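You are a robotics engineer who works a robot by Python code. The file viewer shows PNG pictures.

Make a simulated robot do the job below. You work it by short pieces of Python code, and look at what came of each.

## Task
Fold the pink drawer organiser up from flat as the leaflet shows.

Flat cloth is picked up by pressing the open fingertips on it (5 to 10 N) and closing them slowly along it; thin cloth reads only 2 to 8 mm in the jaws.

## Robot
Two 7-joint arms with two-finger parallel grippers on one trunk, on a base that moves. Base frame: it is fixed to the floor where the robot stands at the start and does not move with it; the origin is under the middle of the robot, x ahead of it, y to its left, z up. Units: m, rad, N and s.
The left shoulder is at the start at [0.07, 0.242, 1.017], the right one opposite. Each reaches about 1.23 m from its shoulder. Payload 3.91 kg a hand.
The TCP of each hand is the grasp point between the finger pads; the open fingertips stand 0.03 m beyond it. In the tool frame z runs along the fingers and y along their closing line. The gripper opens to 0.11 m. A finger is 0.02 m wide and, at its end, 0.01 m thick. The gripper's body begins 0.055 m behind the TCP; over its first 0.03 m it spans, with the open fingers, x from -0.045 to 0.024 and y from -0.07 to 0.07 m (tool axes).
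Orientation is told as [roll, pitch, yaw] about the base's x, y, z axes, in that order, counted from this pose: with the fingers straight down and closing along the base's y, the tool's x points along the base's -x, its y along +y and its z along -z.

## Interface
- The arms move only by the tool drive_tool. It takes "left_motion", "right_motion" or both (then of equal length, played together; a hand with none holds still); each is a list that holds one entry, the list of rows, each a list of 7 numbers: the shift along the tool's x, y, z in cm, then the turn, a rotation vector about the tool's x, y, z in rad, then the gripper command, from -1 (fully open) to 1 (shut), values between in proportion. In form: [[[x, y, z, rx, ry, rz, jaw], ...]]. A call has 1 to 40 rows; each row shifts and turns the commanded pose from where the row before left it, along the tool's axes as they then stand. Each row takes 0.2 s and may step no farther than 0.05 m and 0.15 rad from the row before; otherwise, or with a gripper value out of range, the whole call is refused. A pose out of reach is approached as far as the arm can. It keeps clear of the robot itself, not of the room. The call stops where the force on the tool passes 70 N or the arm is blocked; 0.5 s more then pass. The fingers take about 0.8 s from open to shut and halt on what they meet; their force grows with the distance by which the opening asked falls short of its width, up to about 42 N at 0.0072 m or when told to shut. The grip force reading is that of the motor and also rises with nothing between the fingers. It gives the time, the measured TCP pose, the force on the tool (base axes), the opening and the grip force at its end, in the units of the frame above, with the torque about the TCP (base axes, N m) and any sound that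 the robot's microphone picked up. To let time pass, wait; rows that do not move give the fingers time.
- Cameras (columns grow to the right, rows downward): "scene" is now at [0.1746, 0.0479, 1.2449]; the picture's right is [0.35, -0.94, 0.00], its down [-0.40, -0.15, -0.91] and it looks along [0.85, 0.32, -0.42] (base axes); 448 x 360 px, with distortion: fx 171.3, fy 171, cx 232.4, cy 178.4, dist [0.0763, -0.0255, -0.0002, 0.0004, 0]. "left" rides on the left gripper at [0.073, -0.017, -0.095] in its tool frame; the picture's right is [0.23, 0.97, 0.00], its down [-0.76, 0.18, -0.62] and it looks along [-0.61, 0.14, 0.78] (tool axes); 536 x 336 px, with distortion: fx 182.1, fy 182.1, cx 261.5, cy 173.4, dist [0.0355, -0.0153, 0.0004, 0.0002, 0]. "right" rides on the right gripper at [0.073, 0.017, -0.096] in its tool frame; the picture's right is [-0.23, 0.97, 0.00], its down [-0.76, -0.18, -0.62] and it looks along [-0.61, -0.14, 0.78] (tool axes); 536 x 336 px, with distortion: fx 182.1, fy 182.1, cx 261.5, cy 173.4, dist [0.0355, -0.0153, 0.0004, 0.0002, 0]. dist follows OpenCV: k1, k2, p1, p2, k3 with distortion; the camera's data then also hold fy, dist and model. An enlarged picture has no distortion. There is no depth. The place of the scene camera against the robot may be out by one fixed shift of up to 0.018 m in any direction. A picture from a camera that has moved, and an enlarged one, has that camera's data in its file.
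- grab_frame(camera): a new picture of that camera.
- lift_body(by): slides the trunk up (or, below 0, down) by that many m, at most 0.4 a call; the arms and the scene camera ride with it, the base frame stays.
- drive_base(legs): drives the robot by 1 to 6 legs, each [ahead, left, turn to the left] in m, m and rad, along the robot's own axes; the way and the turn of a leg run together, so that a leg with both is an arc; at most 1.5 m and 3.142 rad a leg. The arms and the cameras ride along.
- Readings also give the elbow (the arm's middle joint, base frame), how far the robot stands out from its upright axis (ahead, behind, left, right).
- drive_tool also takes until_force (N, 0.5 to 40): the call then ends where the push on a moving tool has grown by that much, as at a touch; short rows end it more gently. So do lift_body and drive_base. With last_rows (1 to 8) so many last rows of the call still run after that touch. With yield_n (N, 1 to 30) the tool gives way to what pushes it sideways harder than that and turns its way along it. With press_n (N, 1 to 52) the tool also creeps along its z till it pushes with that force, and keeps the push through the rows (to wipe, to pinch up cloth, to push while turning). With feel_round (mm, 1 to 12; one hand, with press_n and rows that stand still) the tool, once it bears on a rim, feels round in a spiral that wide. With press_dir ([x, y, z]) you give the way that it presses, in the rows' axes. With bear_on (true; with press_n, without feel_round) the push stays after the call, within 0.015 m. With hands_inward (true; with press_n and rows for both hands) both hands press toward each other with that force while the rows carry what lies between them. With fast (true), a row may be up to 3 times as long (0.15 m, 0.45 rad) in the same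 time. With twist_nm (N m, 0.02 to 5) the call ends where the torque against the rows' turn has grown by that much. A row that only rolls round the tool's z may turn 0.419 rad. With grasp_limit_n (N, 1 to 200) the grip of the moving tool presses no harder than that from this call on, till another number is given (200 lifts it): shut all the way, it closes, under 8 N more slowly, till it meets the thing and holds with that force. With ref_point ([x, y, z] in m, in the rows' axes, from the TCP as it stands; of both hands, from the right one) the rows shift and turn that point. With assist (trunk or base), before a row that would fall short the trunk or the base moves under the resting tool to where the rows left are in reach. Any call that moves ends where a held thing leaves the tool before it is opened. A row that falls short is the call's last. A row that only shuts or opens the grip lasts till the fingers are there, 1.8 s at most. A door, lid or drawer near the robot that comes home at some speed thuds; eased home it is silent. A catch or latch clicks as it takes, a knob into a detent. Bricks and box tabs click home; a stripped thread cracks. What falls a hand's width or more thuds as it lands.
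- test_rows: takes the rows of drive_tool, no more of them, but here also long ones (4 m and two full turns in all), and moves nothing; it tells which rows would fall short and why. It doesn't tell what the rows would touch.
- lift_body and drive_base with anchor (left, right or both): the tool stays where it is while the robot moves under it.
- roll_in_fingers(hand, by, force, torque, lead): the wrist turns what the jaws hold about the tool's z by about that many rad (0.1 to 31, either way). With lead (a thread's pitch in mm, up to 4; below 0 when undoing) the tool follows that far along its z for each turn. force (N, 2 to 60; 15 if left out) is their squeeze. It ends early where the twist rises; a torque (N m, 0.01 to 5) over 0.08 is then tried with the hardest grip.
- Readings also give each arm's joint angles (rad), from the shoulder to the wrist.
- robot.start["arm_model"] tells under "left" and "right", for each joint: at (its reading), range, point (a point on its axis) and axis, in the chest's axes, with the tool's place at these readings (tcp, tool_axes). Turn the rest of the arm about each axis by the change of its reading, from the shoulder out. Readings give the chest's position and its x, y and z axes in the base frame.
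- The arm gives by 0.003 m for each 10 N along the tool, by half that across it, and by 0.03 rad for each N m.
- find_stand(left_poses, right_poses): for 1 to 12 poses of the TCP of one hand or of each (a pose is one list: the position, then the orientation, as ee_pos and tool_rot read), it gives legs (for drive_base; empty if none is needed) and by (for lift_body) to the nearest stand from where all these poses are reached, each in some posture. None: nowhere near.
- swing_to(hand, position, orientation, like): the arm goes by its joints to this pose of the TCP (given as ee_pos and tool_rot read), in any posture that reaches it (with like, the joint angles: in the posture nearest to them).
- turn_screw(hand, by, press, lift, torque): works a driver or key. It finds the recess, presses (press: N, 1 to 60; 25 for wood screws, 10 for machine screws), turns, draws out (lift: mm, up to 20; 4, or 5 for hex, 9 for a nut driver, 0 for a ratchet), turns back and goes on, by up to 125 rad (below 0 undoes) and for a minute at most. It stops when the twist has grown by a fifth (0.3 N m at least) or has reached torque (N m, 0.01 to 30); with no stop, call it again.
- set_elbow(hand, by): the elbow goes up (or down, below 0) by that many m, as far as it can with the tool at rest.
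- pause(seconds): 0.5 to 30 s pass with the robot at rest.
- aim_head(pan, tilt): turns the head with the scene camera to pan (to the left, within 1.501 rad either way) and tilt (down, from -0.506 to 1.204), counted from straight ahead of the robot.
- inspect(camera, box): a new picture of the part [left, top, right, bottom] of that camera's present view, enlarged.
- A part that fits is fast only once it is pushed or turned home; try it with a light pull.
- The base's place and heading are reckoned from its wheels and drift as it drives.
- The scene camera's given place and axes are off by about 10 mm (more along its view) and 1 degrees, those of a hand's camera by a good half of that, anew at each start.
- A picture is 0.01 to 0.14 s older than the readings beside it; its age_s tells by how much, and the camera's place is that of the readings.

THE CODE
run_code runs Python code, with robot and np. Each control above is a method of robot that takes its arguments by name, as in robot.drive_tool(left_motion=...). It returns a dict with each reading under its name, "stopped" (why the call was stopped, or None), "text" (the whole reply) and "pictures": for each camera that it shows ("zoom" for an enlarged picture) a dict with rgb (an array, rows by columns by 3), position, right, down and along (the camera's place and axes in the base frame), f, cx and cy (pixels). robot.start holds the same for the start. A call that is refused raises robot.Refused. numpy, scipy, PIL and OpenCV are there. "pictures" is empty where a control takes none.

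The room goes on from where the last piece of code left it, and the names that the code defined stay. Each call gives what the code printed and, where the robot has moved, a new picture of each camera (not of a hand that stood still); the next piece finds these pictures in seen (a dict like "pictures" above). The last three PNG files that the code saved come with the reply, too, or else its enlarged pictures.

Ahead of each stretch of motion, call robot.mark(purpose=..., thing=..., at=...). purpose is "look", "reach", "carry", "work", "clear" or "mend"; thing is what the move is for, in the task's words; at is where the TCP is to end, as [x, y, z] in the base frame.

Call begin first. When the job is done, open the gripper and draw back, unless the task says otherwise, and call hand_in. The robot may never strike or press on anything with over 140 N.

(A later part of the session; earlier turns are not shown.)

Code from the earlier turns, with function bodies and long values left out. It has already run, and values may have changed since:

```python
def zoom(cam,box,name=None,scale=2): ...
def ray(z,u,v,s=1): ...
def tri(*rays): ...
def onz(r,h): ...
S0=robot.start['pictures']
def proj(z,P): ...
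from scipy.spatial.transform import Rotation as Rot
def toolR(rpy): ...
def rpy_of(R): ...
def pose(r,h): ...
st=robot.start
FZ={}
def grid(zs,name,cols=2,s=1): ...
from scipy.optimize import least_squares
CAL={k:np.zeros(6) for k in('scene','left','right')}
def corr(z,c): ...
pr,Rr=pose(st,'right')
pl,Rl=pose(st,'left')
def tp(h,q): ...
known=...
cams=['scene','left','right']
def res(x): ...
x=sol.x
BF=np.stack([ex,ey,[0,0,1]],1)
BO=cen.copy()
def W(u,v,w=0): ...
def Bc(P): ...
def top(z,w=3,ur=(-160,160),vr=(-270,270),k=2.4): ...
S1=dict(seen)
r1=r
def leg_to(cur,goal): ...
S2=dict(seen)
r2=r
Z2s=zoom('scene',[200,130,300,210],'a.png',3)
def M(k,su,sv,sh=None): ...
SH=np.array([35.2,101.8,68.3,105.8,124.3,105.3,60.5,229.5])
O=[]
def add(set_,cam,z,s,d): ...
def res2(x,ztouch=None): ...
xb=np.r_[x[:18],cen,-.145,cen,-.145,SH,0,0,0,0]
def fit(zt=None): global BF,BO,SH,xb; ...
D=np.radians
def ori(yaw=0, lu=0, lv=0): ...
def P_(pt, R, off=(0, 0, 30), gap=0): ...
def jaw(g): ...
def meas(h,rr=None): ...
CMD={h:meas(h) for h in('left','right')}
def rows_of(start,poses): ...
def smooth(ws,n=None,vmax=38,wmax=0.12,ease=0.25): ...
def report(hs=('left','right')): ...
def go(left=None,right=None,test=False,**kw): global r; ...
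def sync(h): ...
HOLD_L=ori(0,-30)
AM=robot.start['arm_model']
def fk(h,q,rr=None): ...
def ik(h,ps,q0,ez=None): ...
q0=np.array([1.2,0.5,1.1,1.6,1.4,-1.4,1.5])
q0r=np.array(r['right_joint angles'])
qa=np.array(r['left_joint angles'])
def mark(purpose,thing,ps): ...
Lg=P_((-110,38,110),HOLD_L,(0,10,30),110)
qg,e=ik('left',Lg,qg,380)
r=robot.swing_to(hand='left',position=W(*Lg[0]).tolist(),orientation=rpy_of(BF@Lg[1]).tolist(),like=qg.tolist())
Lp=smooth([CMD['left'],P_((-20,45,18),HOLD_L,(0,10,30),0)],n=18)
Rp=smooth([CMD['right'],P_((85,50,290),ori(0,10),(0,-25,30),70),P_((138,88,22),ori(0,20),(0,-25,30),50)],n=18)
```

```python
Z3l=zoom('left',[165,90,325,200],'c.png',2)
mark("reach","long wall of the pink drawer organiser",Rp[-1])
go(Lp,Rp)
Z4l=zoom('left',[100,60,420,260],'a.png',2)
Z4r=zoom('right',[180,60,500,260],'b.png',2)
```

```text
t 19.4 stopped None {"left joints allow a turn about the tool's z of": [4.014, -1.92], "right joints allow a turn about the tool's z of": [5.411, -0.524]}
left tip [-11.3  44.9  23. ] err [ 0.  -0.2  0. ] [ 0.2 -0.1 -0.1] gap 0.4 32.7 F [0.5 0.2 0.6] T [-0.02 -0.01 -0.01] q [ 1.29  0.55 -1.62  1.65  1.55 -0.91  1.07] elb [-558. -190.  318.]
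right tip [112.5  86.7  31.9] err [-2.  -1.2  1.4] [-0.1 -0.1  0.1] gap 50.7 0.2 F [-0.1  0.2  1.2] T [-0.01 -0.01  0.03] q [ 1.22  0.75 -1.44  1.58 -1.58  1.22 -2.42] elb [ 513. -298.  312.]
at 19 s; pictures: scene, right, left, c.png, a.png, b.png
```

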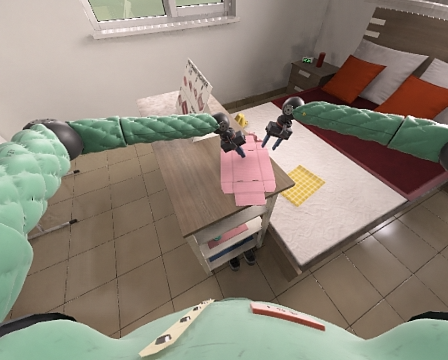

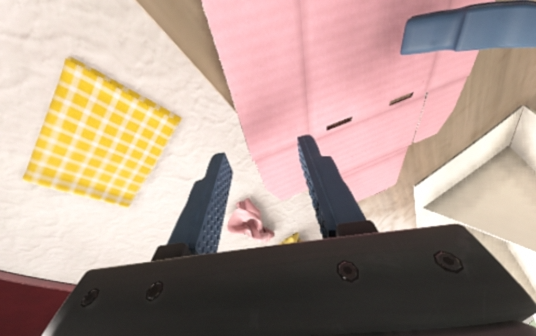

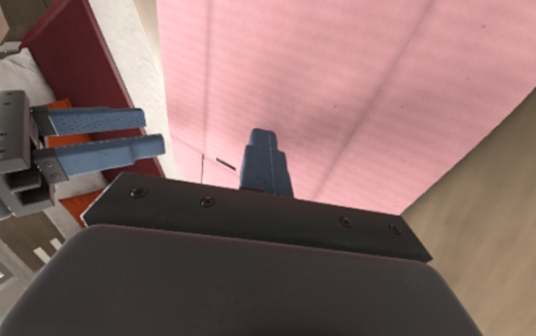

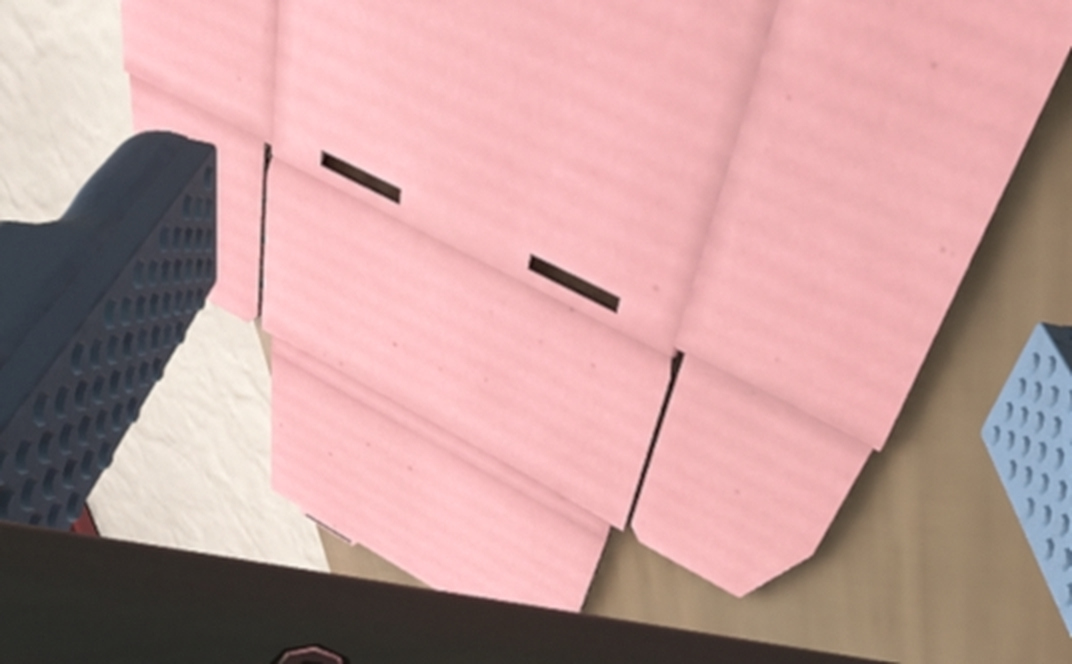

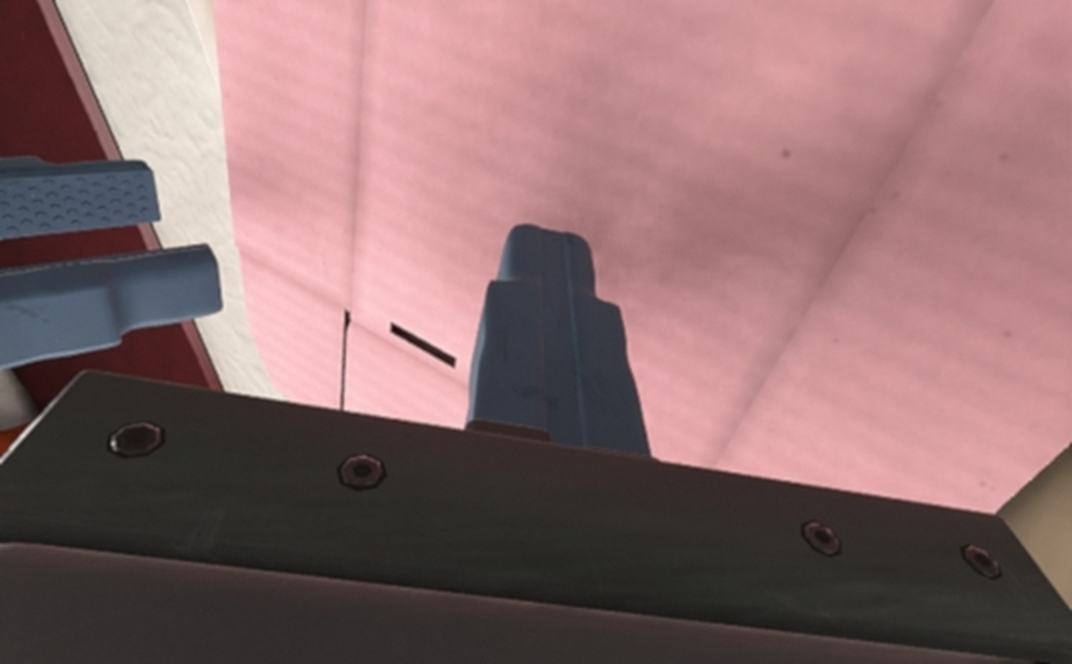

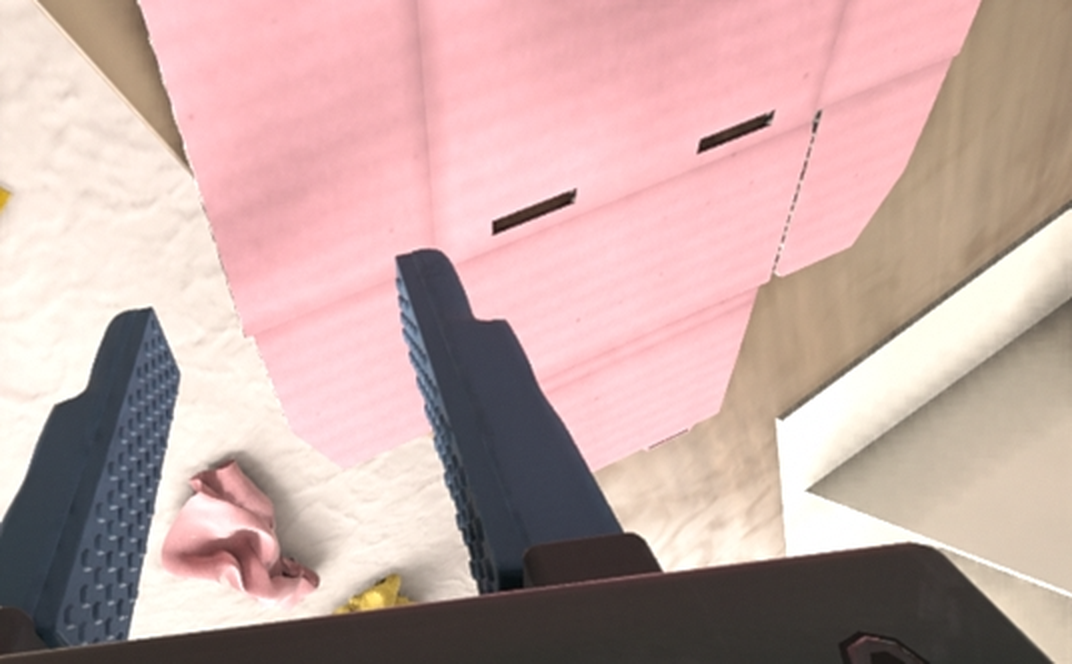

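```python
add(1,'left',Z3l,2,{'s++':(361,177),'s-+':(574,283),'c++':(268,143),'c-+':(680,351),'w++':(125,70),'w-+':(882,452),'i++':(272,490)})
add(1,'left',Z4l,2,{'s++':(423,345),'c++':(347,311)})
add(1,'right',Z4r,2,{'s++':(535,212),'s-+':(736,132),'c-+':(819,110),'w++':(244,338),'w-+':(961,53),'i-+':(719,412)})
def refit(zt=None):
    old={h:(W(*CMD[h][0]),BF@CMD[h][1],CMD[h][2]) for h in CMD}
    fit(zt)
    for h,(p,R,g) in old.items(): CMD[h]=(Bc(p),BF.T@R,g)
refit();sync('right');report()
tg=P_((-20,45,-3),HOLD_L,(0,10,30),0)
mark("reach","floor of the pink drawer organiser",tg)
go(left=smooth([CMD['left'],tg],n=9,ease=0),until_force=3)
p,R,g=meas('left');print(p+R@[0,10,30])
```

```text
85.77424030325379 367
[[ 0.024  -0.0186  0.0055  0.0058  0.013  -0.0023]
 [-0.0046  0.0129  0.0019 -0.0017  0.0057 -0.004 ]
 [ 0.0107 -0.0003  0.0013 -0.0048 -0.0065  0.0118]] [ 0.8293  0.4433  0.7508 -0.1394  0.8367  0.4387  0.7485 -0.1342] [ 35.1691 102.3016  68.6467 106.2044 125.368  105.6045  60.6957 229.4295   0.6226  -0.2311  -0.0834   0.512 ]
sd [0.0003 0.0004 0.0005 0.0013 0.208  0.2385 0.2253 0.2323 0.251  0.2498 0.2787 0.3661 0.4547 0.5457 0.6884 0.5524]
t 19.4 stopped None {"left joints allow a turn about the tool's z of": [4.014, -1.92], "right joints allow a turn about the tool's z of": [5.411, -0.524]}
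left tip [-9.1 45.4 21.9] err [ 0.  -0.2  0. ] [ 0.2 -0.1 -0.1] gap 0.4 32.7 F [0.5 0.2 0.6] T [-0.02 -0.01 -0.01] q [ 1.29  0.55 -1.62  1.65  1.55 -0.91  1.07] elb [-557. -188.  317.]
right tip [114.8  86.9  30.7] err [0. 0. 0.] [0. 0. 0.] gap 50.7 0.2 F [-0.1  0.2  1.2] T [-0.01 -0.01  0.03] q [ 1.22  0.75 -1.44  1.58 -1.58  1.22 -2.42] elb [ 514. -299.  310.]
t 21.2 stopped stopped in row 6 (left hand): the force on the tool changed by as much as was asked; the commanded pose now lies on the row's line, as far along as the tool got {"left joints allow a turn about the tool's z of": [4.014, -1.92], 'stopped in row 6 (left hand)': "the force on the tool changed by as much as was asked; the commanded pose now lies on the row's line, as far along as the tool got"}
left tip [-9.9 45.9 11.4] err [1.4 0.9 9.3] [ 0.1 -0.1 -0.3] gap 0.4 32.2 F [ 0.8 -0.1  0.4] T [-0.03 -0.01 -0.01] q [ 1.28  0.55 -1.62  1.64  1.54 -0.91  1.06] elb [-561. -189.  309.]
right tip [114.5  87.1  30.7] err [-0.3  0.2  0. ] [0. 0. 0.] gap 50.7 0.1 F [-0.1  0.2 -0.7] T [-0.01 -0.01  0.01] q [ 1.22  0.75 -1.44  1.58 -1.58  1.22 -2.42] elb [ 512. -299.  312.]
[-18.601   45.9279   6.3477]
at 21 s; pictures: scene, left
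```

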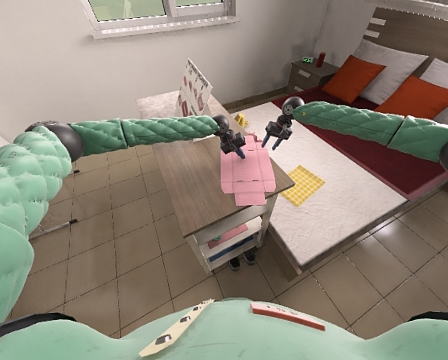

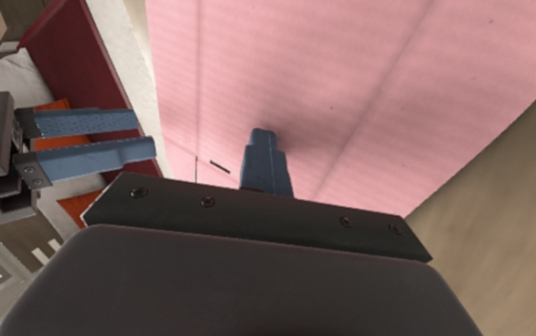

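```python
def bear(h,n=14):
    sync(h);c=CMD[h]
    go(**{h:[c,c]},press_n=n,press_dir=(c[1].T@[0,0,-1]).tolist(),bear_on=True);sync(h)
mark("work","hold down the floor of the pink drawer organiser",meas('left'))
bear('left')
p,R,g=meas('left');print(p+R@[0,10,30])
Z5r=zoom('right',[370,0,470,75],'a.png',2)
Z5s=zoom('scene',[215,105,300,175],'b.png',3)
```

```text
t 21.8 stopped None {'left_mean force': [-1.38, 0.96, 6.64], 'left_still pressing with': 14, 'right_mean force': [-0.21, -0.11, 0.32], "left joints allow a turn about the tool's z of": [4.014, -1.92]}
left tip [-9.3 45.9 10.5] err [ 0.5 -0.1 -0.9] [ 0.3 -0.2 -0.2] gap 0.4 32.1 F [-1.3  1.4 10.1] T [ 0.05 -0.04 -0.01] q [ 1.27  0.55 -1.62  1.64  1.54 -0.9   1.06] elb [-559. -190.  309.]
right tip [115.7  87.7  31.6] err [0.8 0.7 0.9] [ 0.1 -0.  -0. ] gap 50.7 0.0 F [-0.2  0.6 -0.1] T [ 0.02 -0.02  0.03] q [ 1.22  0.75 -1.44  1.58 -1.57  1.22 -2.42] elb [ 512. -299.  312.]
[-17.9534  45.9621   5.4744]
at 22 s; pictures: scene, a.png, b.png
```

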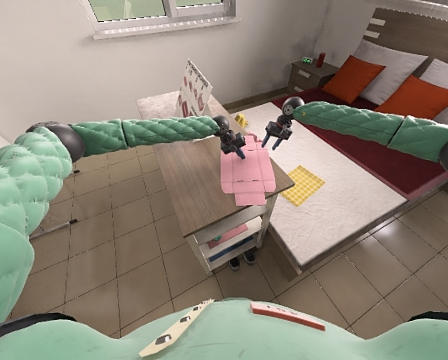

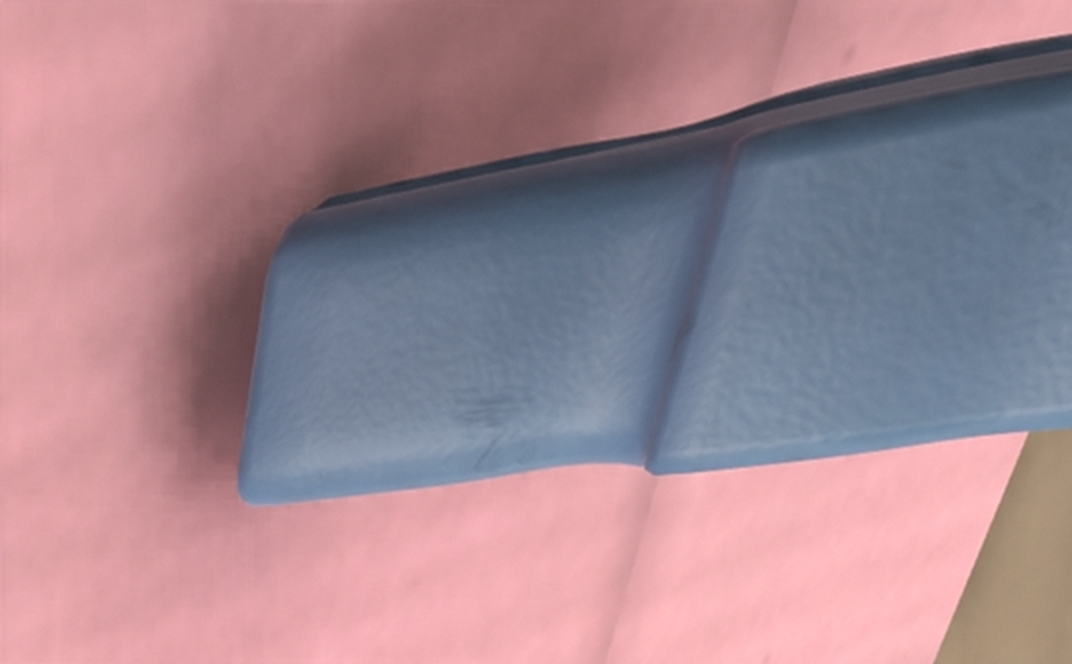

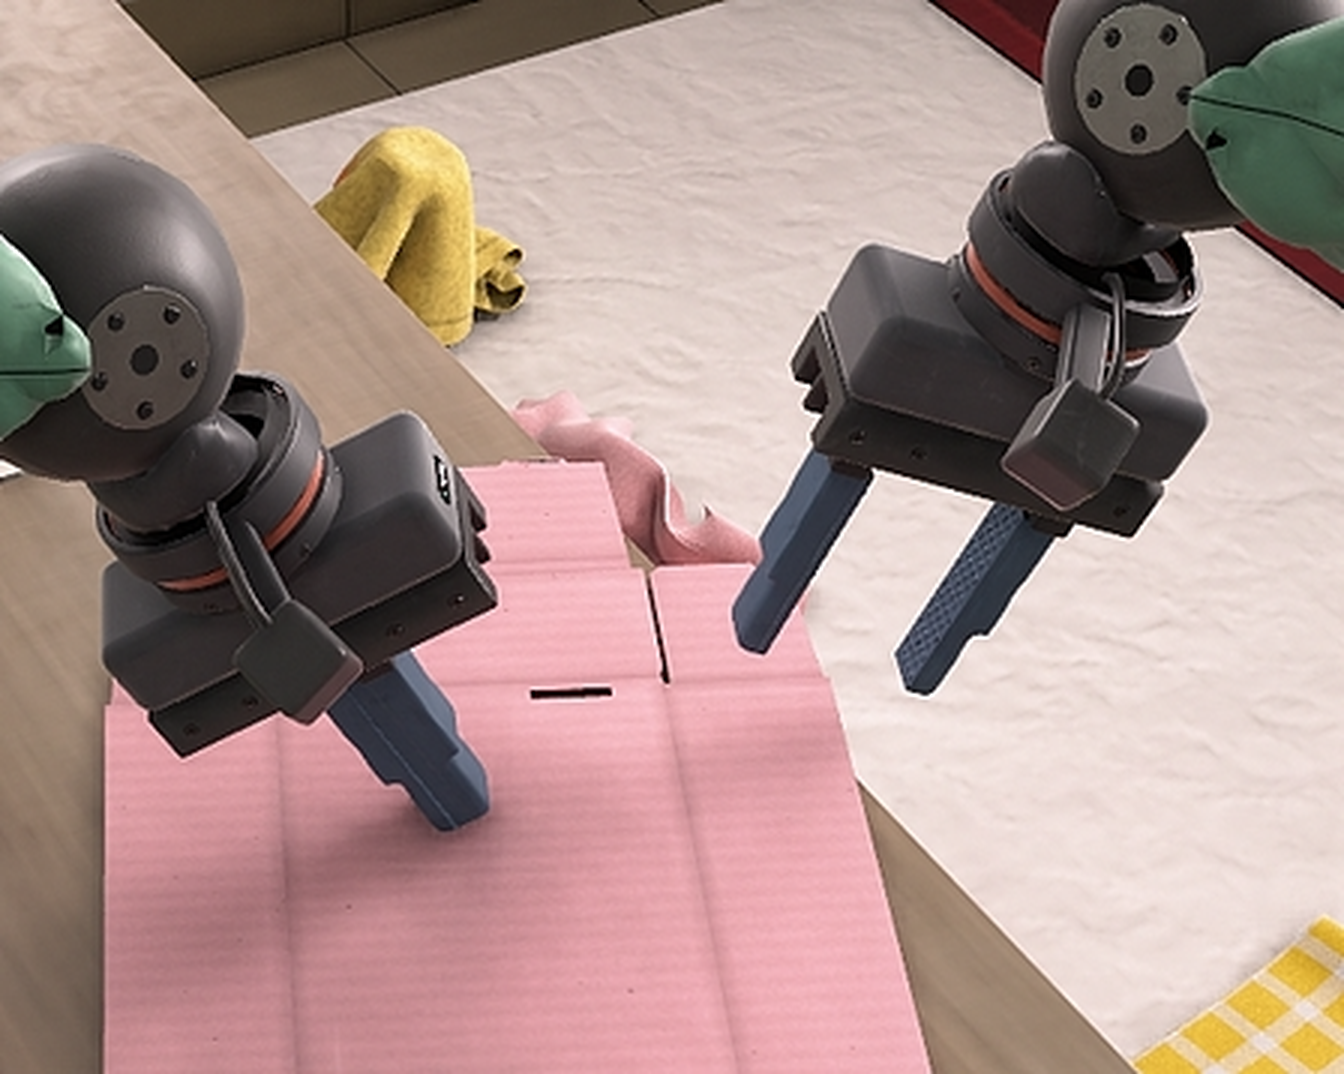

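```python
pr_,Rr_=pose(r,'right')
for uv,q in (((907,689),(.01,-.0253,.03)),((894,655),(-.01,-.0253,.03)),((764,653),(.01,.0253,.03))):
    known.append(('scene',Z5s,*uv,3,pr_+Rr_@np.array(q),.001))
refit(0.7512);report()
z=corr(Z4r,CAL['right'])
for uv,w in (((244,338),3),((200,200),3),((150,30),3),((535,212),3),((736,132),3),((188,172),0),((40,3),0)): print(uv,Bc(onz(ray(z,*uv,2),BO[2]+w/1000)).round(1))
z=corr(Z4l,CAL['left'])
for uv,w in (((423,345),3),((232,200),3),((218,20),3)): print(uv,Bc(onz(ray(z,*uv,2),BO[2]+w/1000)).round(1))
z=corr(Z3l,CAL['left'])
for uv,w in (((882,452),3),((1070,52),3),((574,283),3)): print(uv,Bc(onz(ray(z,*uv,2),BO[2]+w/1000)).round(1))
```

```text
117.01000769160117 377
[[ 0.027  -0.023   0.0042  0.0087  0.0144 -0.0005]
 [-0.0051  0.012   0.0016 -0.0018  0.0059 -0.0048]
 [ 0.0104  0.0001  0.0008 -0.0043 -0.0063  0.0101]] [ 0.8281  0.4434  0.7531 -0.1385  0.8359  0.4382  0.7508 -0.1344] [ 35.1023 102.0585  68.3928 105.947  125.1464 105.4111  60.4593 229.0255   0.2625  -0.5725  -0.1464   0.182 ]
sd [0.0003 0.0003 0.0002 0.0013 0.2068 0.2351 0.2203 0.2289 0.2469 0.2477 0.2758 0.3599 0.4467 0.5397 0.6856 0.5414]
t 21.8 stopped None {'left_mean force': [-1.38, 0.96, 6.64], 'left_still pressing with': 14, 'right_mean force': [-0.21, -0.11, 0.32], "left joints allow a turn about the tool's z of": [4.014, -1.92]}
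left tip [-8.6 46.5  8.2] err [0. 0. 0.] [ 0.  0. -0.] gap 0.4 32.1 F [-1.3  1.4 10.1] T [ 0.05 -0.04 -0.01] q [ 1.27  0.55 -1.62  1.64  1.54 -0.9   1.06] elb [-558. -190.  306.]
right tip [116.3  88.3  29.3] err [0.8 0.7 0.9] [ 0.1 -0.  -0. ] gap 50.7 0.0 F [-0.2  0.6 -0.1] T [ 0.02 -0.02  0.03] q [ 1.22  0.75 -1.44  1.58 -1.57  1.22 -2.42] elb [ 513. -299.  310.]
(244, 338) [126.4 104.9   3. ]
(200, 200) [126.3  65.9   3. ]
(150, 30) [125.4  31.1   3. ]
(535, 212) [ 35.8 102.    3. ]
(736, 132) [-34.7 102.1   3. ]
(188, 172) [126.5  59.9   0. ]
(40, 3) [143.1  21.9   0. ]
(423, 345) [ 33.4 100.5   3. ]
(232, 200) [121.9  84.6   3. ]
(218, 20) [121.1  26.2   3. ]
(882, 452) [-125.7  105.9    3. ]
(1070, 52) [-125.9   10.4    3. ]
(574, 283) [-35.8 101.9   3. ]
at 22 s; pictures: none, as the robot has not moved
```

```python
def wall_pose(sg,th,lam,s,dl,v,gap,hu=68.,L=58.):
    # sg: +1 right wall, -1 left; outer finger's pad carries the wall's edge, later its tip pushes the face
    R=ori(0,sg*lam);t=D(th);e=np.array([sg*np.cos(t),0,np.sin(t)]);n=np.array([sg*np.sin(t),0,-np.cos(t)])
    H=np.array([sg*hu,v,1.5])+1.5*n
    if th+lam<=90: return P_(H+(L-dl)*e,R,(0,-sg*gap/2,30-s),gap)
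    return P_(H+(L-dl-s)*e,R,(0,-sg*gap/2,30),gap)
ap=smooth([CMD['right'],wall_pose(1,0,20,5,-5,88,50),wall_pose(1,0,20,7,-1.5,88,50)],n=6)
arc=[wall_pose(1,th,lam,7,dl,88,50) for th,lam,dl in((0,20,0),(0.5,20,1),(3,21,1.3),(7,22,1.4),(13,23,1.5),(20,24,1.5),(28,25,1.6),(35,25,2))]
mark("work","fold up the right long wall",wall_pose(1,112,25,12,2,88,34))
go(right=ap+arc)
zoom('scene',[215,115,300,200],'b.png',3);
```

```text
t 25.1 stopped None {'left_still pressing with': 14, "right joints allow a turn about the tool's z of": [5.411, -0.524]}
left tip [-8.5 46.6  7.8] err [ 0.2  0.2 -0.4] [-0.4  0.2  0.2] gap 0.4 33.0 F [-1.2 -0.6 14.2] T [ 0.01 -0.04  0.01] q [ 1.27  0.55 -1.62  1.64  1.54 -0.91  1.06] elb [-554. -187.  309.]
right tip [89.8 87.9 37.1] err [ 0.8 -0.   0.4] [-0.2  0.2 -0. ] gap 50.7 0.1 F [ 0.3 -0.2 -0.1] T [ 0.01 -0.02  0.02] q [ 1.19  0.74 -1.4   1.58 -1.53  1.18 -2.44] elb [ 506. -298.  300.]
at 25 s; pictures: scene, right, b.png
```

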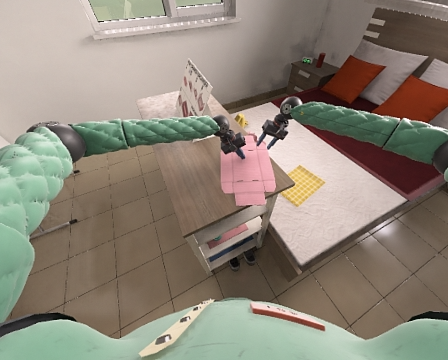

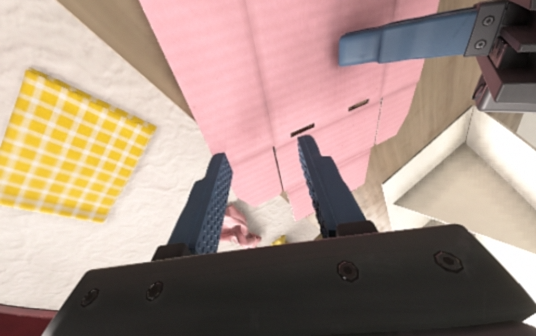

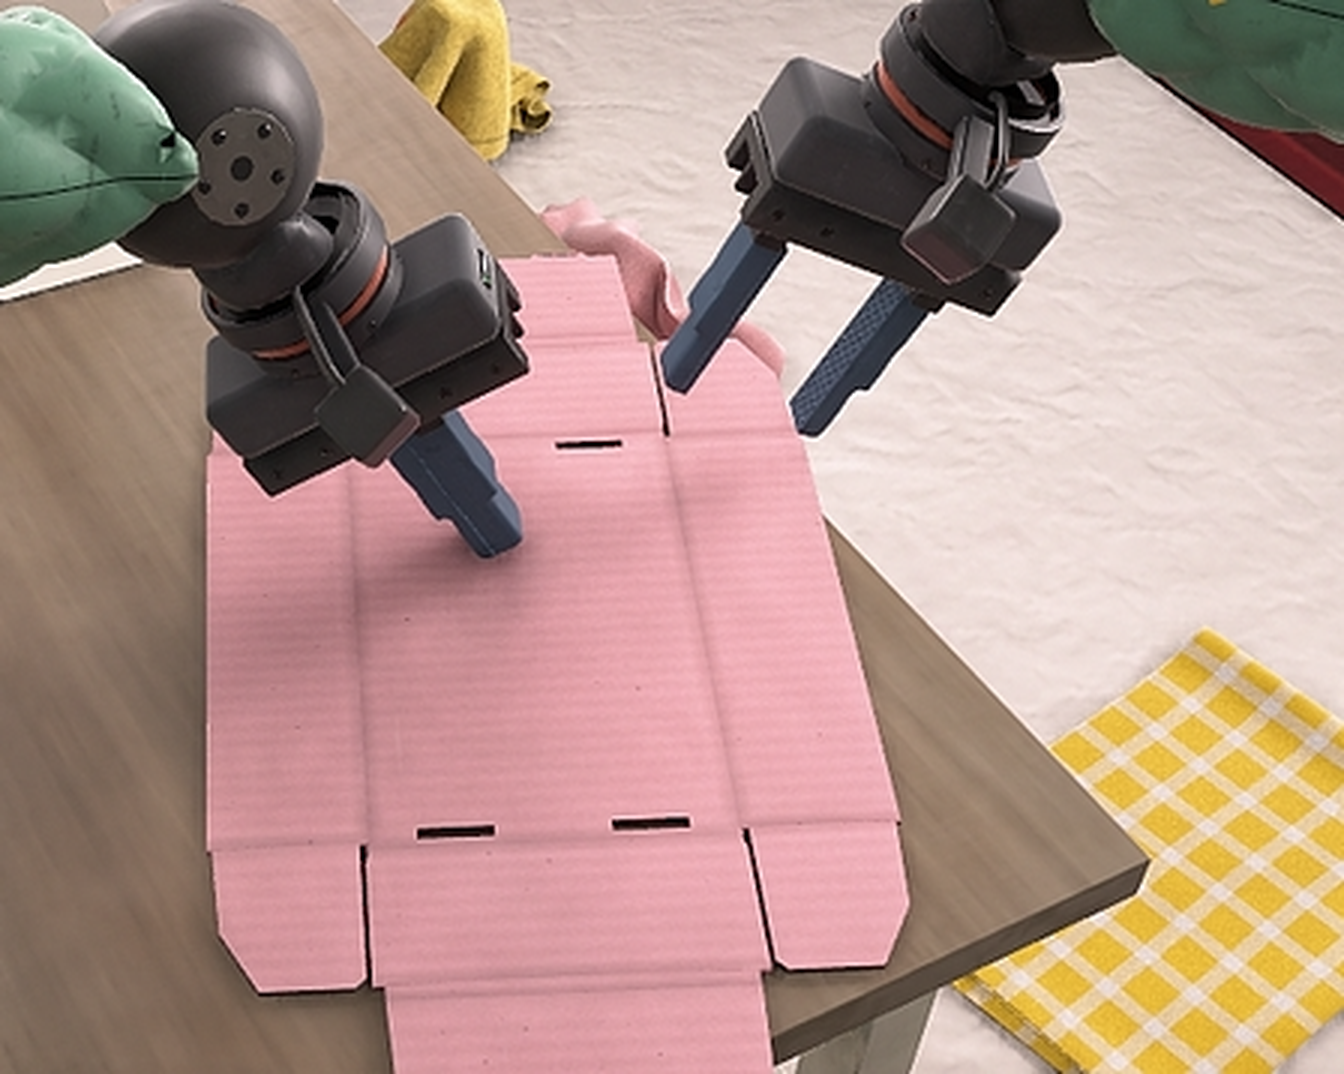

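```python
def Z(cam,box,name=None,s=2): return corr(zoom(cam,box,name,s),CAL[cam])
def at(z,u,v,s,w=3): return Bc(onz(ray(z,u,v,s),BO[2]+w/1000)).round(1)
zs=Z('scene',[215,115,300,200])
for uv in [(589,444),(456,832),(651,823),(900,821),(807,437),(208,853),(208,456)]: print(uv,at(zs,*uv,3))
print('before',[at(corr(Z2s,CAL['scene']),*uv,3) for uv in [(692,273),(552,682),(759,675),(1025,673),(918,260),(288,704),(289,282)]])
zr=Z('right',[190,60,420,220],'a.png');zl=Z('left',[90,70,290,200],'b.png')
```

```text
(589, 444) [ 34.7 102.6   3. ]
(456, 832) [ -34.2 -102.6    3. ]
(651, 823) [  36.2 -102.1    3. ]
(900, 821) [ 125.4 -105.8    3. ]
(807, 437) [126.3 101.6   3. ]
(208, 853) [-123.6 -107.6    3. ]
(208, 456) [-125.5  104.5    3. ]
before [array([ 34.6, 102.4,   3. ]), array([ -34.4, -102.4,    3. ]), array([  36.1, -102.8,    3. ]), array([ 126.2, -106.3,    3. ]), array([125. , 105.2,   3. ]), array([-124.2, -107.7,    3. ]), array([-125.3,  105.7,    3. ])]
at 25 s; pictures: a.png, b.png
```

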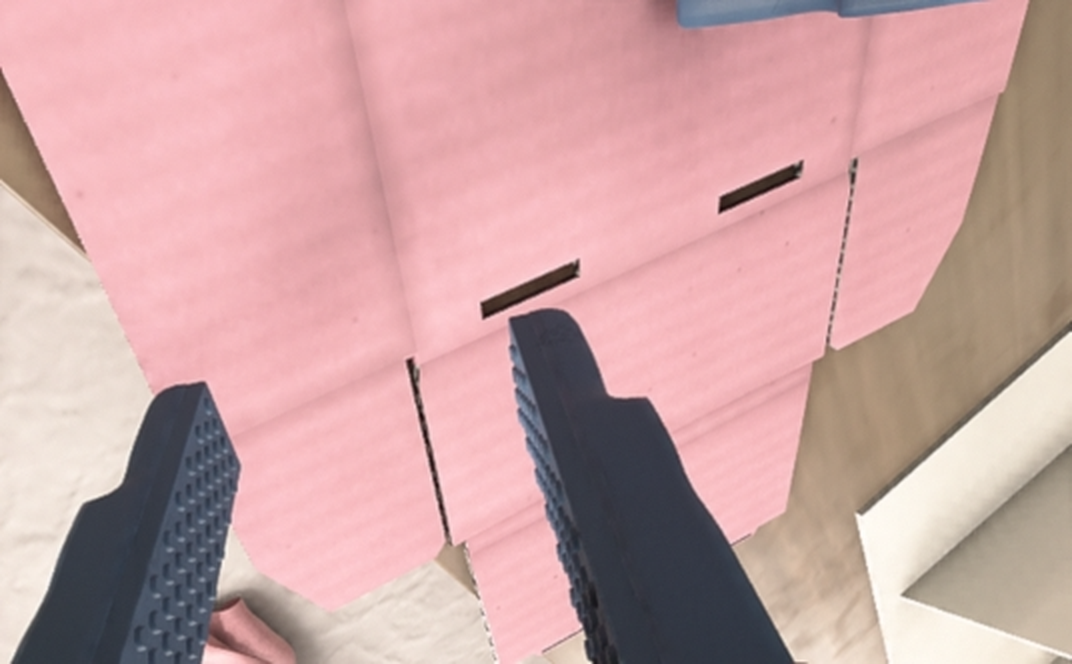

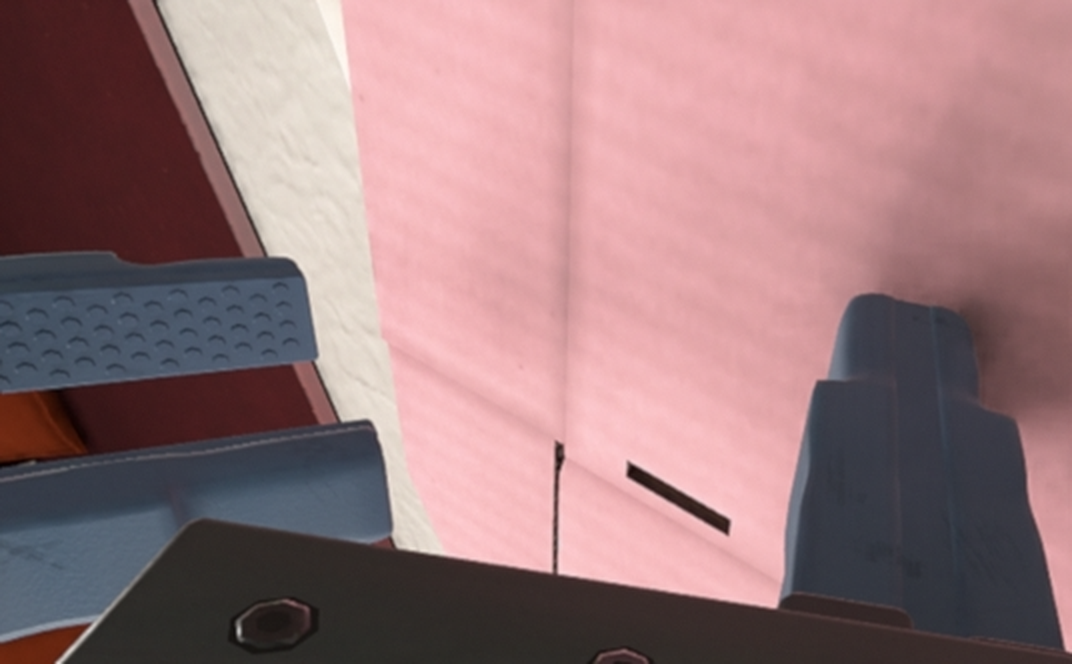

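```python
for uv in [(531,290),(761,187),(409,358),(0,70),(86,253),(154,392)]: print('R',uv,at(zr,*uv,2))
for uv in [(678,498),(558,440),(382,339),(343,5)]: print('L',uv,at(zl,*uv,2))
p,R,g=meas('right')
for q in [(10,-g/2,30),(-10,-g/2,30)]:
    P=W(*(p+R@q));print(Bc(P).round(1),(proj(zr,P)+.5)*2,(proj(zl,P)+.5)*2,(proj(zs,P)+.5)*3)
X,e=tri(ray(zr,241,467,2),ray(zl,318,358,2));print(Bc(X),e)
X,e=tri(ray(zr,531,290,2),ray(zl,678,498,2));print(Bc(X),e)
X,e=tri(ray(zr,409,358,2),ray(zl,558,440,2));print(Bc(X),e)
```

```text
R (531, 290) [ 35.  103.4   3. ]
R (761, 187) [-35.9 103.7   3. ]
R (409, 358) [ 69.2 106.6   3. ]
R (0, 70) [125.   28.8   3. ]
R (86, 253) [125.   58.9   3. ]
R (154, 392) [124.7  89.    3. ]
L (678, 498) [ 34.3 102.5   3. ]
L (558, 440) [ 68.1 105.5   3. ]
L (382, 339) [124. 106.   3.]
L (343, 5) [123.9  33.2   3. ]
[112.8  77.9  26.3] [[221.8581 365.5447]] [[303.5541 273.9111]] [[791.8011 433.9585]]
[112.8  97.9  26.2] [[257.5334 455.6033]] [[318.4841 360.8662]] [[783.9724 401.7078]]
[116.2631  99.9882  24.0588] [np.float64(0.00020362650550942137), np.float64(0.00020362650550923884)]
[ 34.8201 103.4758   2.3672] [np.float64(0.000294036398336585), np.float64(0.0002940363983364284)]
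[ 68.9754 106.7368   2.1918] [np.float64(0.0002827954984810005), np.float64(0.00028279549848091043)]
at 25 s; pictures: none, as the robot has not moved
```

```python
def raw(z,cam): # undo correction
    c=CAL[cam];M2=np.stack([z['right'],z['down'],z['along']],1);M_=M2@Rot.from_rotvec(c[:3]).as_matrix().T
    o=dict(z);o['right'],o['down'],o['along']=M_.T;o['position']=z['position']-M_@c[3:];return o
ZR,ZL,ZS=raw(zr,'right'),raw(zl,'left'),raw(zs,'scene')
hands_k=['right','right','left','left','left']+['right']*4+['left']*4+['right']*3
Rk=[Rr if h=='right' else Rl for h in hands_k[:13]]+[Rr_]*3
KN=[(*k,h,R) for k,h,R in zip(known,hands_k,Rk)]
def addk(cam,z,s,h,lst,sg):
    p,R=pose(r,h);g=r[h+'_finger_gap']
    for uv,(sx,sy) in lst: KN.append((cam,z,*uv,s,p+R@np.array([sx*.01,sy*g/2,.03]),sg,h,R))
addk('right',ZR,2,'right',[((205,381),(1,-1)),((241,467),(-1,-1)),((510,317),(1,1))],.0004)
addk('left',ZL,2,'right',[((303,274),(1,-1)),((318,359),(-1,-1)),((372,420),(1,1))],.0007)
addk('scene',ZS,3,'right',[((802,433),(1,-1)),((792,404),(-1,-1)),((685,393),(1,1))],.001)
add(1,'right',ZR,2,{'s++':(531,290),'s-+':(761,187),'c++':(409,358),'c-+':(855,158),'w-+':(1004,91)})
add(1,'left',ZL,2,{'s++':(678,498),'c++':(558,440)})
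p_,R_=pose(r,'left');TOUCH=[('left',p_+R_@[0,.01,.03],R_)]
def res3(x,detail=False):
    C={c:x[6*i:6*i+6] for i,c in enumerate(cams)};o=[];off={'left':x[38:41],'right':x[41:44]}
    for c in cams:
        k=1 if c=='scene' else .6
        o+=list(C[c][:3]/(0.0175*k))+list(C[c][3:]/(0.012*k))
    o+=list(x[38:44]/0.003)
    for cam,z,u,v,s,P,sg,h,R in KN:
        p,d=ray(corr(z,C[cam]),u,v,s);e=np.cross(P+R@off[h]-p,d);o+=list(e/sg)
        if detail:print(cam,h,round(np.linalg.norm(e)*1000,1),end='; ')
    for k,cam,z,u,v,s,key in O:
        b=x[18+4*k:22+4*k];m=M(*key,x[26:34])
        if key[0]=='w': m[2]=x[34+(key[1]>0)]
        if key[0]=='i': m[2]=x[36+(key[2]>0)]
        P=b[:3]+Rot.from_euler('z',b[3]).apply(m/1000)
        p,d=ray(corr(z,C[cam]),u,v,s);o+=list(np.cross(P-p,d)/(0.0003+0.0025*np.linalg.norm(P-p)))
    o.append((x[20]-x[24])/0.002)
    for h,P,R in TOUCH:o.append((x[24]-(P+R@off[h])[2])/0.0007)
    return np.array(o)
xb=np.r_[xb[:38],np.zeros(6)]
sol=least_squares(res3,xb,x_scale='jac');x3=sol.x;res3(x3,True)
print(sol.cost);print(x3[:18].reshape(3,6),x3[18:26],x3[26:38],x3[38:]*1000, np.sqrt(np.diag(np.linalg.inv(sol.jac.T@sol.jac)))[38:]*1000)
```

```text
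scene right 1.2; scene right 1.8; scene left 0.5; scene left 1.3; scene left 1.6; right right 2.0; right right 2.1; right right 1.6; right right 2.1; left left 0.6; left left 0.4; left left 0.1; left left 0.5; scene right 1.5; scene right 2.0; scene right 0.7; right right 2.1; right right 1.9; right right 1.2; left right 0.3; left right 0.5; left right 1.3; scene right 2.3; scene right 1.9; scene right 1.7; 113.76472767408495
[[ 0.0219 -0.0226  0.0031  0.0077  0.0106 -0.0031]
 [-0.0066  0.0136  0.0015 -0.004   0.0027 -0.0102]
 [ 0.0076 -0.0062 -0.0006 -0.0017 -0.0103  0.0047]] [ 0.823   0.4411  0.7557 -0.1404  0.8349  0.4333  0.755  -0.1379] [ 34.922  101.4215  68.1334 105.2819 124.1402 104.8354  60.2975 227.8095  -0.197   -0.3348   0.9583  -0.2826] [ 5.2197 -3.9438 -3.1299  5.9659  2.0656 -4.3498] [1.321  1.1847 1.3694 1.4141 1.3851 1.3017]
at 25 s; pictures: none, as the robot has not moved
```

```python
CAL1={c:x[6*i:6*i+6] for i,c in enumerate(cams)}
def in_tool(h,z,uv,s,cal,rr=None,plane=('z',.03)):
    p,R=pose(rr or r,h);o,d=ray(corr(z,cal),*uv,s);o=R.T@(o-p);d=R.T@d;i='xyz'.index(plane[0])
    return ((o+d*(plane[1]-o[i])/d[i])*1000).round(1)
for cal in (CAL1,CAL):
    print([in_tool('right',ZR,uv,2,cal['right']) for uv in [(205,381),(241,467),(510,317)]],in_tool('left',ZL,(914,303),2,cal['left']))
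    print(' open',[in_tool('right',FZ[k],uv,1,cal['right'],st) for k,uv in [('r1',(251,110)),('r1',(314,218)),('r2',(200,96)),('r2',(195,234))]])
for h,z,rr in (('right',ZR,r),('right',FZ['r1'],st),('left',ZL,r),('left',FZ['l1'],st),('right',seen['right'],r)):
    p,R=pose(rr,h);print(h,R.T@(z['position']-p),R.T@z['along'],R.T@z['right'],z['f'],z['cx'],z['cy'])
rr=robot.grab_frame(camera='right');print(rr['text'])
```

```text
[array([  7.2, -29.4,  30. ]), array([-12.2, -29.4,  30. ]), array([ 7.4, 23.5, 30. ])] [10.4  0.8 30. ]
 open [array([  9.6, -55.1,  30. ]), array([ -9.8, -55.1,  30. ]), array([ 9.8, 55.1, 30. ]), array([-9.6, 55.1, 30. ])]
[array([  7.6, -29.2,  30. ]), array([-12. , -29.2,  30. ]), array([ 7.8, 24.2, 30. ])] [10.2 -0.1 30. ]
 open [array([ 10. , -55.1,  30. ]), array([ -9.5, -55. ,  30. ]), array([10.2, 56.1, 30. ]), array([-9.5, 56.2, 30. ])]
right [ 0.0703  0.0175 -0.0966] [-0.6091 -0.1416  0.7804] [-0.2268  0.9739 -0.0004] 381.3 179.4 234.6
right [ 0.0718  0.0203 -0.0953] [-0.6082 -0.141   0.7811] [-0.2275  0.9738 -0.0012] 1007.6 659.8 184.5
left [ 0.073  -0.0176 -0.0962] [-0.6072  0.1415  0.7818] [0.227  0.9739 0.0001] 468.4 447.8 263.3
left [ 0.0726 -0.0181 -0.0969] [-0.6079  0.1419  0.7813] [ 0.2273  0.9739 -0.0001] 1011.2 688.2 432.8
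right [ 0.0703  0.0175 -0.0966] [-0.6091 -0.1416  0.7803] [-0.2268  0.974  -0.0004] 182.1 261.5 173.4
taken
at 25 s; pictures: none, as the robot has not moved
```

```python
for h in('left','right'):
    A=[];B=[]
    for rr,S in ((st,S0),(r1,S1),(r2,S2),(r,{'left':ZL,'right':ZR})):
        p,R=pose(rr,h);A.append(np.c_[R,np.eye(3)]);B.append(S[h]['position']-p)
        print(h,((S[h]['position']-p-R@[.073,.017*(1 if h=='right' else -1),-.0955])*1000).round(1))
    A=np.vstack(A);B=np.concatenate(B);s=np.linalg.lstsq(A,B,rcond=None)[0];print(s*1000,((A@s-B)*1000).round(1))
```

```text
left [ 0.4 -1.   1.4]
left [-0.7 -1.6  1.7]
left [-1.8 -0.9  0.2]
left [ 0.1 -0.   0.9]
[ 71.6897 -16.5227 -92.163   -1.4438  -1.7464   4.3341] [-0.5 -0.2 -0.4  0.6  0.3 -0.7  0.1  0.5  0.8 -0.2 -0.6  0.3]
right [ 1.2  3.3 -0.2]
right [0.4 0.2 1.1]
right [0.7 2.4 0.4]
right [0.4 2.7 1.2]
[ 72.5766  16.7921 -94.4182   0.4617   2.0292   1.7208] [-0.3 -1.5  0.8  0.5  1.6 -0.5  0.   0.   0.3 -0.2 -0.2 -0.6]
at 25 s; pictures: none, as the robot has not moved
```

```python
MOUNT={'left':np.array([.073,-.017,-.0953]),'right':np.array([.073,.017,-.0957])}
def tcp_of(z,h,R): return np.array(z['position'])-R@MOUNT[h]
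KN2=[]
reads=[st]*13+[None]*3+[r]*9
for (cam,z,u,v,s,P,sg,h,R),rr in zip(KN,reads):
    p=pr_ if rr is None else np.array(rr[h+'_ee_pos'])
    if cam==h: KN2.append((cam,z,u,v,s,P-p+tcp_of(z,h,R),.0003,None))
    else: KN2.append((cam,z,u,v,s,P,sg,(h,)+tuple(p.round(4))))
def zk(z): return tuple(np.round(z['position'],4))
def fit2():
    global xb,BO,BF,SH
    keys=list({zk(o[2]) for o in O}|{zk(k[1]) for k in KN2 if k[7]}|{k[7] for k in KN2 if k[7]});ix={k:38+3*i for i,k in enumerate(keys)}
    def f(x):
        C={c:x[6*i:6*i+6] for i,c in enumerate(cams)};o=[];cache={}
        def cz(z,cam):
            if id(z) not in cache: cache[id(z)]=corr(z,C[cam])
            return cache[id(z)]
        for c in cams:
            k=1 if c=='scene' else .6
            o+=list(C[c][:3]/(0.0175*k))+list(C[c][3:]/(0.012*k))
        o+=list(x[38:]/0.001)
        N=lambda k:x[ix[k]:ix[k]+3]
        for cam,z,u,v,s,P,sg,k in KN2:
            p,d=ray(cz(z,cam),u,v,s)
            if k: P=P+N(k)-N(zk(z))
            o+=list(np.cross(P-p,d)/sg)
        for k,cam,z,u,v,s,key in O:
            b=x[18+4*k:22+4*k];m=M(*key,x[26:34])
            if key[0]=='w': m[2]=x[34+(key[1]>0)]
            if key[0]=='i': m[2]=x[36+(key[2]>0)]
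            c_,s_=np.cos(b[3]),np.sin(b[3]);P=b[:3]+np.array([c_*m[0]-s_*m[1],s_*m[0]+c_*m[1],m[2]])/1000-N(zk(z))
            p,d=ray(cz(z,cam),u,v,s);o+=list(np.cross(P-p,d)/(0.0002+0.0008*np.linalg.norm(P-p)))
        o.append((x[20]-x[24])/0.001);o.append((x[24]-0.7512)/0.0012)
        return np.array(o)
    sol=least_squares(f,np.r_[xb[:38],np.zeros(3*len(keys))],x_scale='jac');xb=sol.x
    print(sol.cost,len(sol.fun));print(xb[:18].reshape(3,6),xb[18:26],xb[26:38]);print((xb[38:]*1000).round(1))
    old={h:(W(*CMD[h][0]),BF@CMD[h][1],CMD[h][2]) for h in CMD}
    for i,c in enumerate(cams):CAL[c]=xb[6*i:6*i+6]
    BO=xb[22:25]-[0,0,.003];BF=Rot.from_euler('z',xb[25]).as_matrix();SH=xb[26:34]
    for h,(p,R,g) in old.items(): CMD[h]=(Bc(p),BF.T@R,g)
    return {k:xb[i:i+3] for k,i in ix.items()}
NU=fit2();report()
for h,z in(('right',ZR),('left',ZL)):
    t=Bc(tcp_of(z,h,pose(r,h)[1])+NU[zk(z)]);print(h,'true tcp',t.round(1),'cmd',CMD[h][0].round(1))
```

```text
87.72182240345938 479
[[ 0.0239 -0.0157  0.0077  0.0008  0.0112  0.0005]
 [-0.0066  0.0148  0.0033 -0.0026  0.0065 -0.0047]
 [ 0.0102 -0.0021 -0.0011 -0.0008 -0.0062  0.0124]] [ 0.8302  0.4441  0.7512 -0.1408  0.8346  0.4391  0.7511 -0.1367] [ 35.024  101.9795  68.3668 105.7907 124.4539 105.4439  60.5343 228.7143  -0.0223  -0.2815   0.1586  -0.0295]
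[ 0.1 -1.7  0.7  1.7  0.7  0.5 -0.3 -0.5 -0.1  1.1  0.   0.7 -0.5  0.5  0.1  0.   2.1 -0.2 -1.5  0.8  0.  -1.1 -3.2 -1.   0.3  0.4 -0.7  0.4 -1.9 -0.5 -0.3
 -0.1 -0.2 -0.2 -0.7  0.2  0.1  0.8  0.6  0.5 -0.5 -0.1 -0.8  0.9  0.1  0.4 -0.1  0.6 -0.2  1.4 -0.3  0.1  1.  -0.3]
t 25.1 stopped None {'left_still pressing with': 14, "right joints allow a turn about the tool's z of": [5.411, -0.524]}
left tip [-7.2 45.8  7.4] err [ 0.2  0.2 -0.4] [-0.4  0.2  0.2] gap 0.4 33.0 F [-1.2 -0.6 14.2] T [ 0.01 -0.04  0.01] q [ 1.27  0.55 -1.62  1.64  1.54 -0.91  1.06] elb [-552. -189.  308.]
right tip [91.1 87.4 36.7] err [ 0.8 -0.   0.4] [-0.2  0.2 -0. ] gap 50.7 0.1 F [ 0.3 -0.2 -0.1] T [ 0.01 -0.02  0.02] q [ 1.19  0.74 -1.4   1.58 -1.53  1.18 -2.44] elb [ 508. -298.  300.]
right true tcp [104.5  88.3  64.4] cmd [103.1  87.5  63.5]
left true tcp [-22.5  45.6  34.3] cmd [-22.4  45.6  33.8]
at 25 s; pictures: none, as the robot has not moved
```

```python
c=CMD['right'];CMD['right']=(c[0]+[1.3,0.6,0.8],c[1],c[2])
def wp(sg,th,lam,s,dl,v,gap): return wall_pose(sg,th,lam,s,dl,v,gap,67.,57.5)
ap=smooth([CMD['right'],P_((133,91,8),ori(0,37),(0,-25,30),50),P_((131,93,-6),ori(0,43),(0,-25,30),50),wp(1,0,45,9,0,93,50)],n=8,ease=.15)
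arc=[wp(1,th,lam,s,dl,93,50) for th,lam,s,dl in((4,45,9.5,1),(11,45,10,1.5),(20,43,11,1.5),(29,41,12,1.5),(38,39,12,1.5),(45,37,13,1.5))]
mark("mend","get the finger under the right long wall",arc[-1])
go(right=ap+arc)
zoom('scene',[215,115,300,200],'b.png',3);
```

```text
t 28.3 stopped None {'left_still pressing with': 14, "right joints allow a turn about the tool's z of": [6.283, -0.349]}
left tip [-7.6 45.6  8.1] err [-0.2 -0.   0.3] [-0.4  0.3  0.4] gap 0.4 32.4 F [-3.3  0.2 14.7] T [-0.02 -0.    0.07] q [ 1.28  0.55 -1.62  1.64  1.54 -0.91  1.06] elb [-556. -188.  308.]
right tip [82.5 94.1 45. ] err [2.6 1.1 0.3] [ 0.1 -0.1 -0. ] gap 51.8 2.5 F [ 7.4  0.7 -0.4] T [ 0.01 -0.19  0.  ] q [ 1.12  0.75 -1.32  1.55 -1.37  1.09 -2.57] elb [ 518. -311.  277.]
at 28 s; pictures: scene, right, b.png
```

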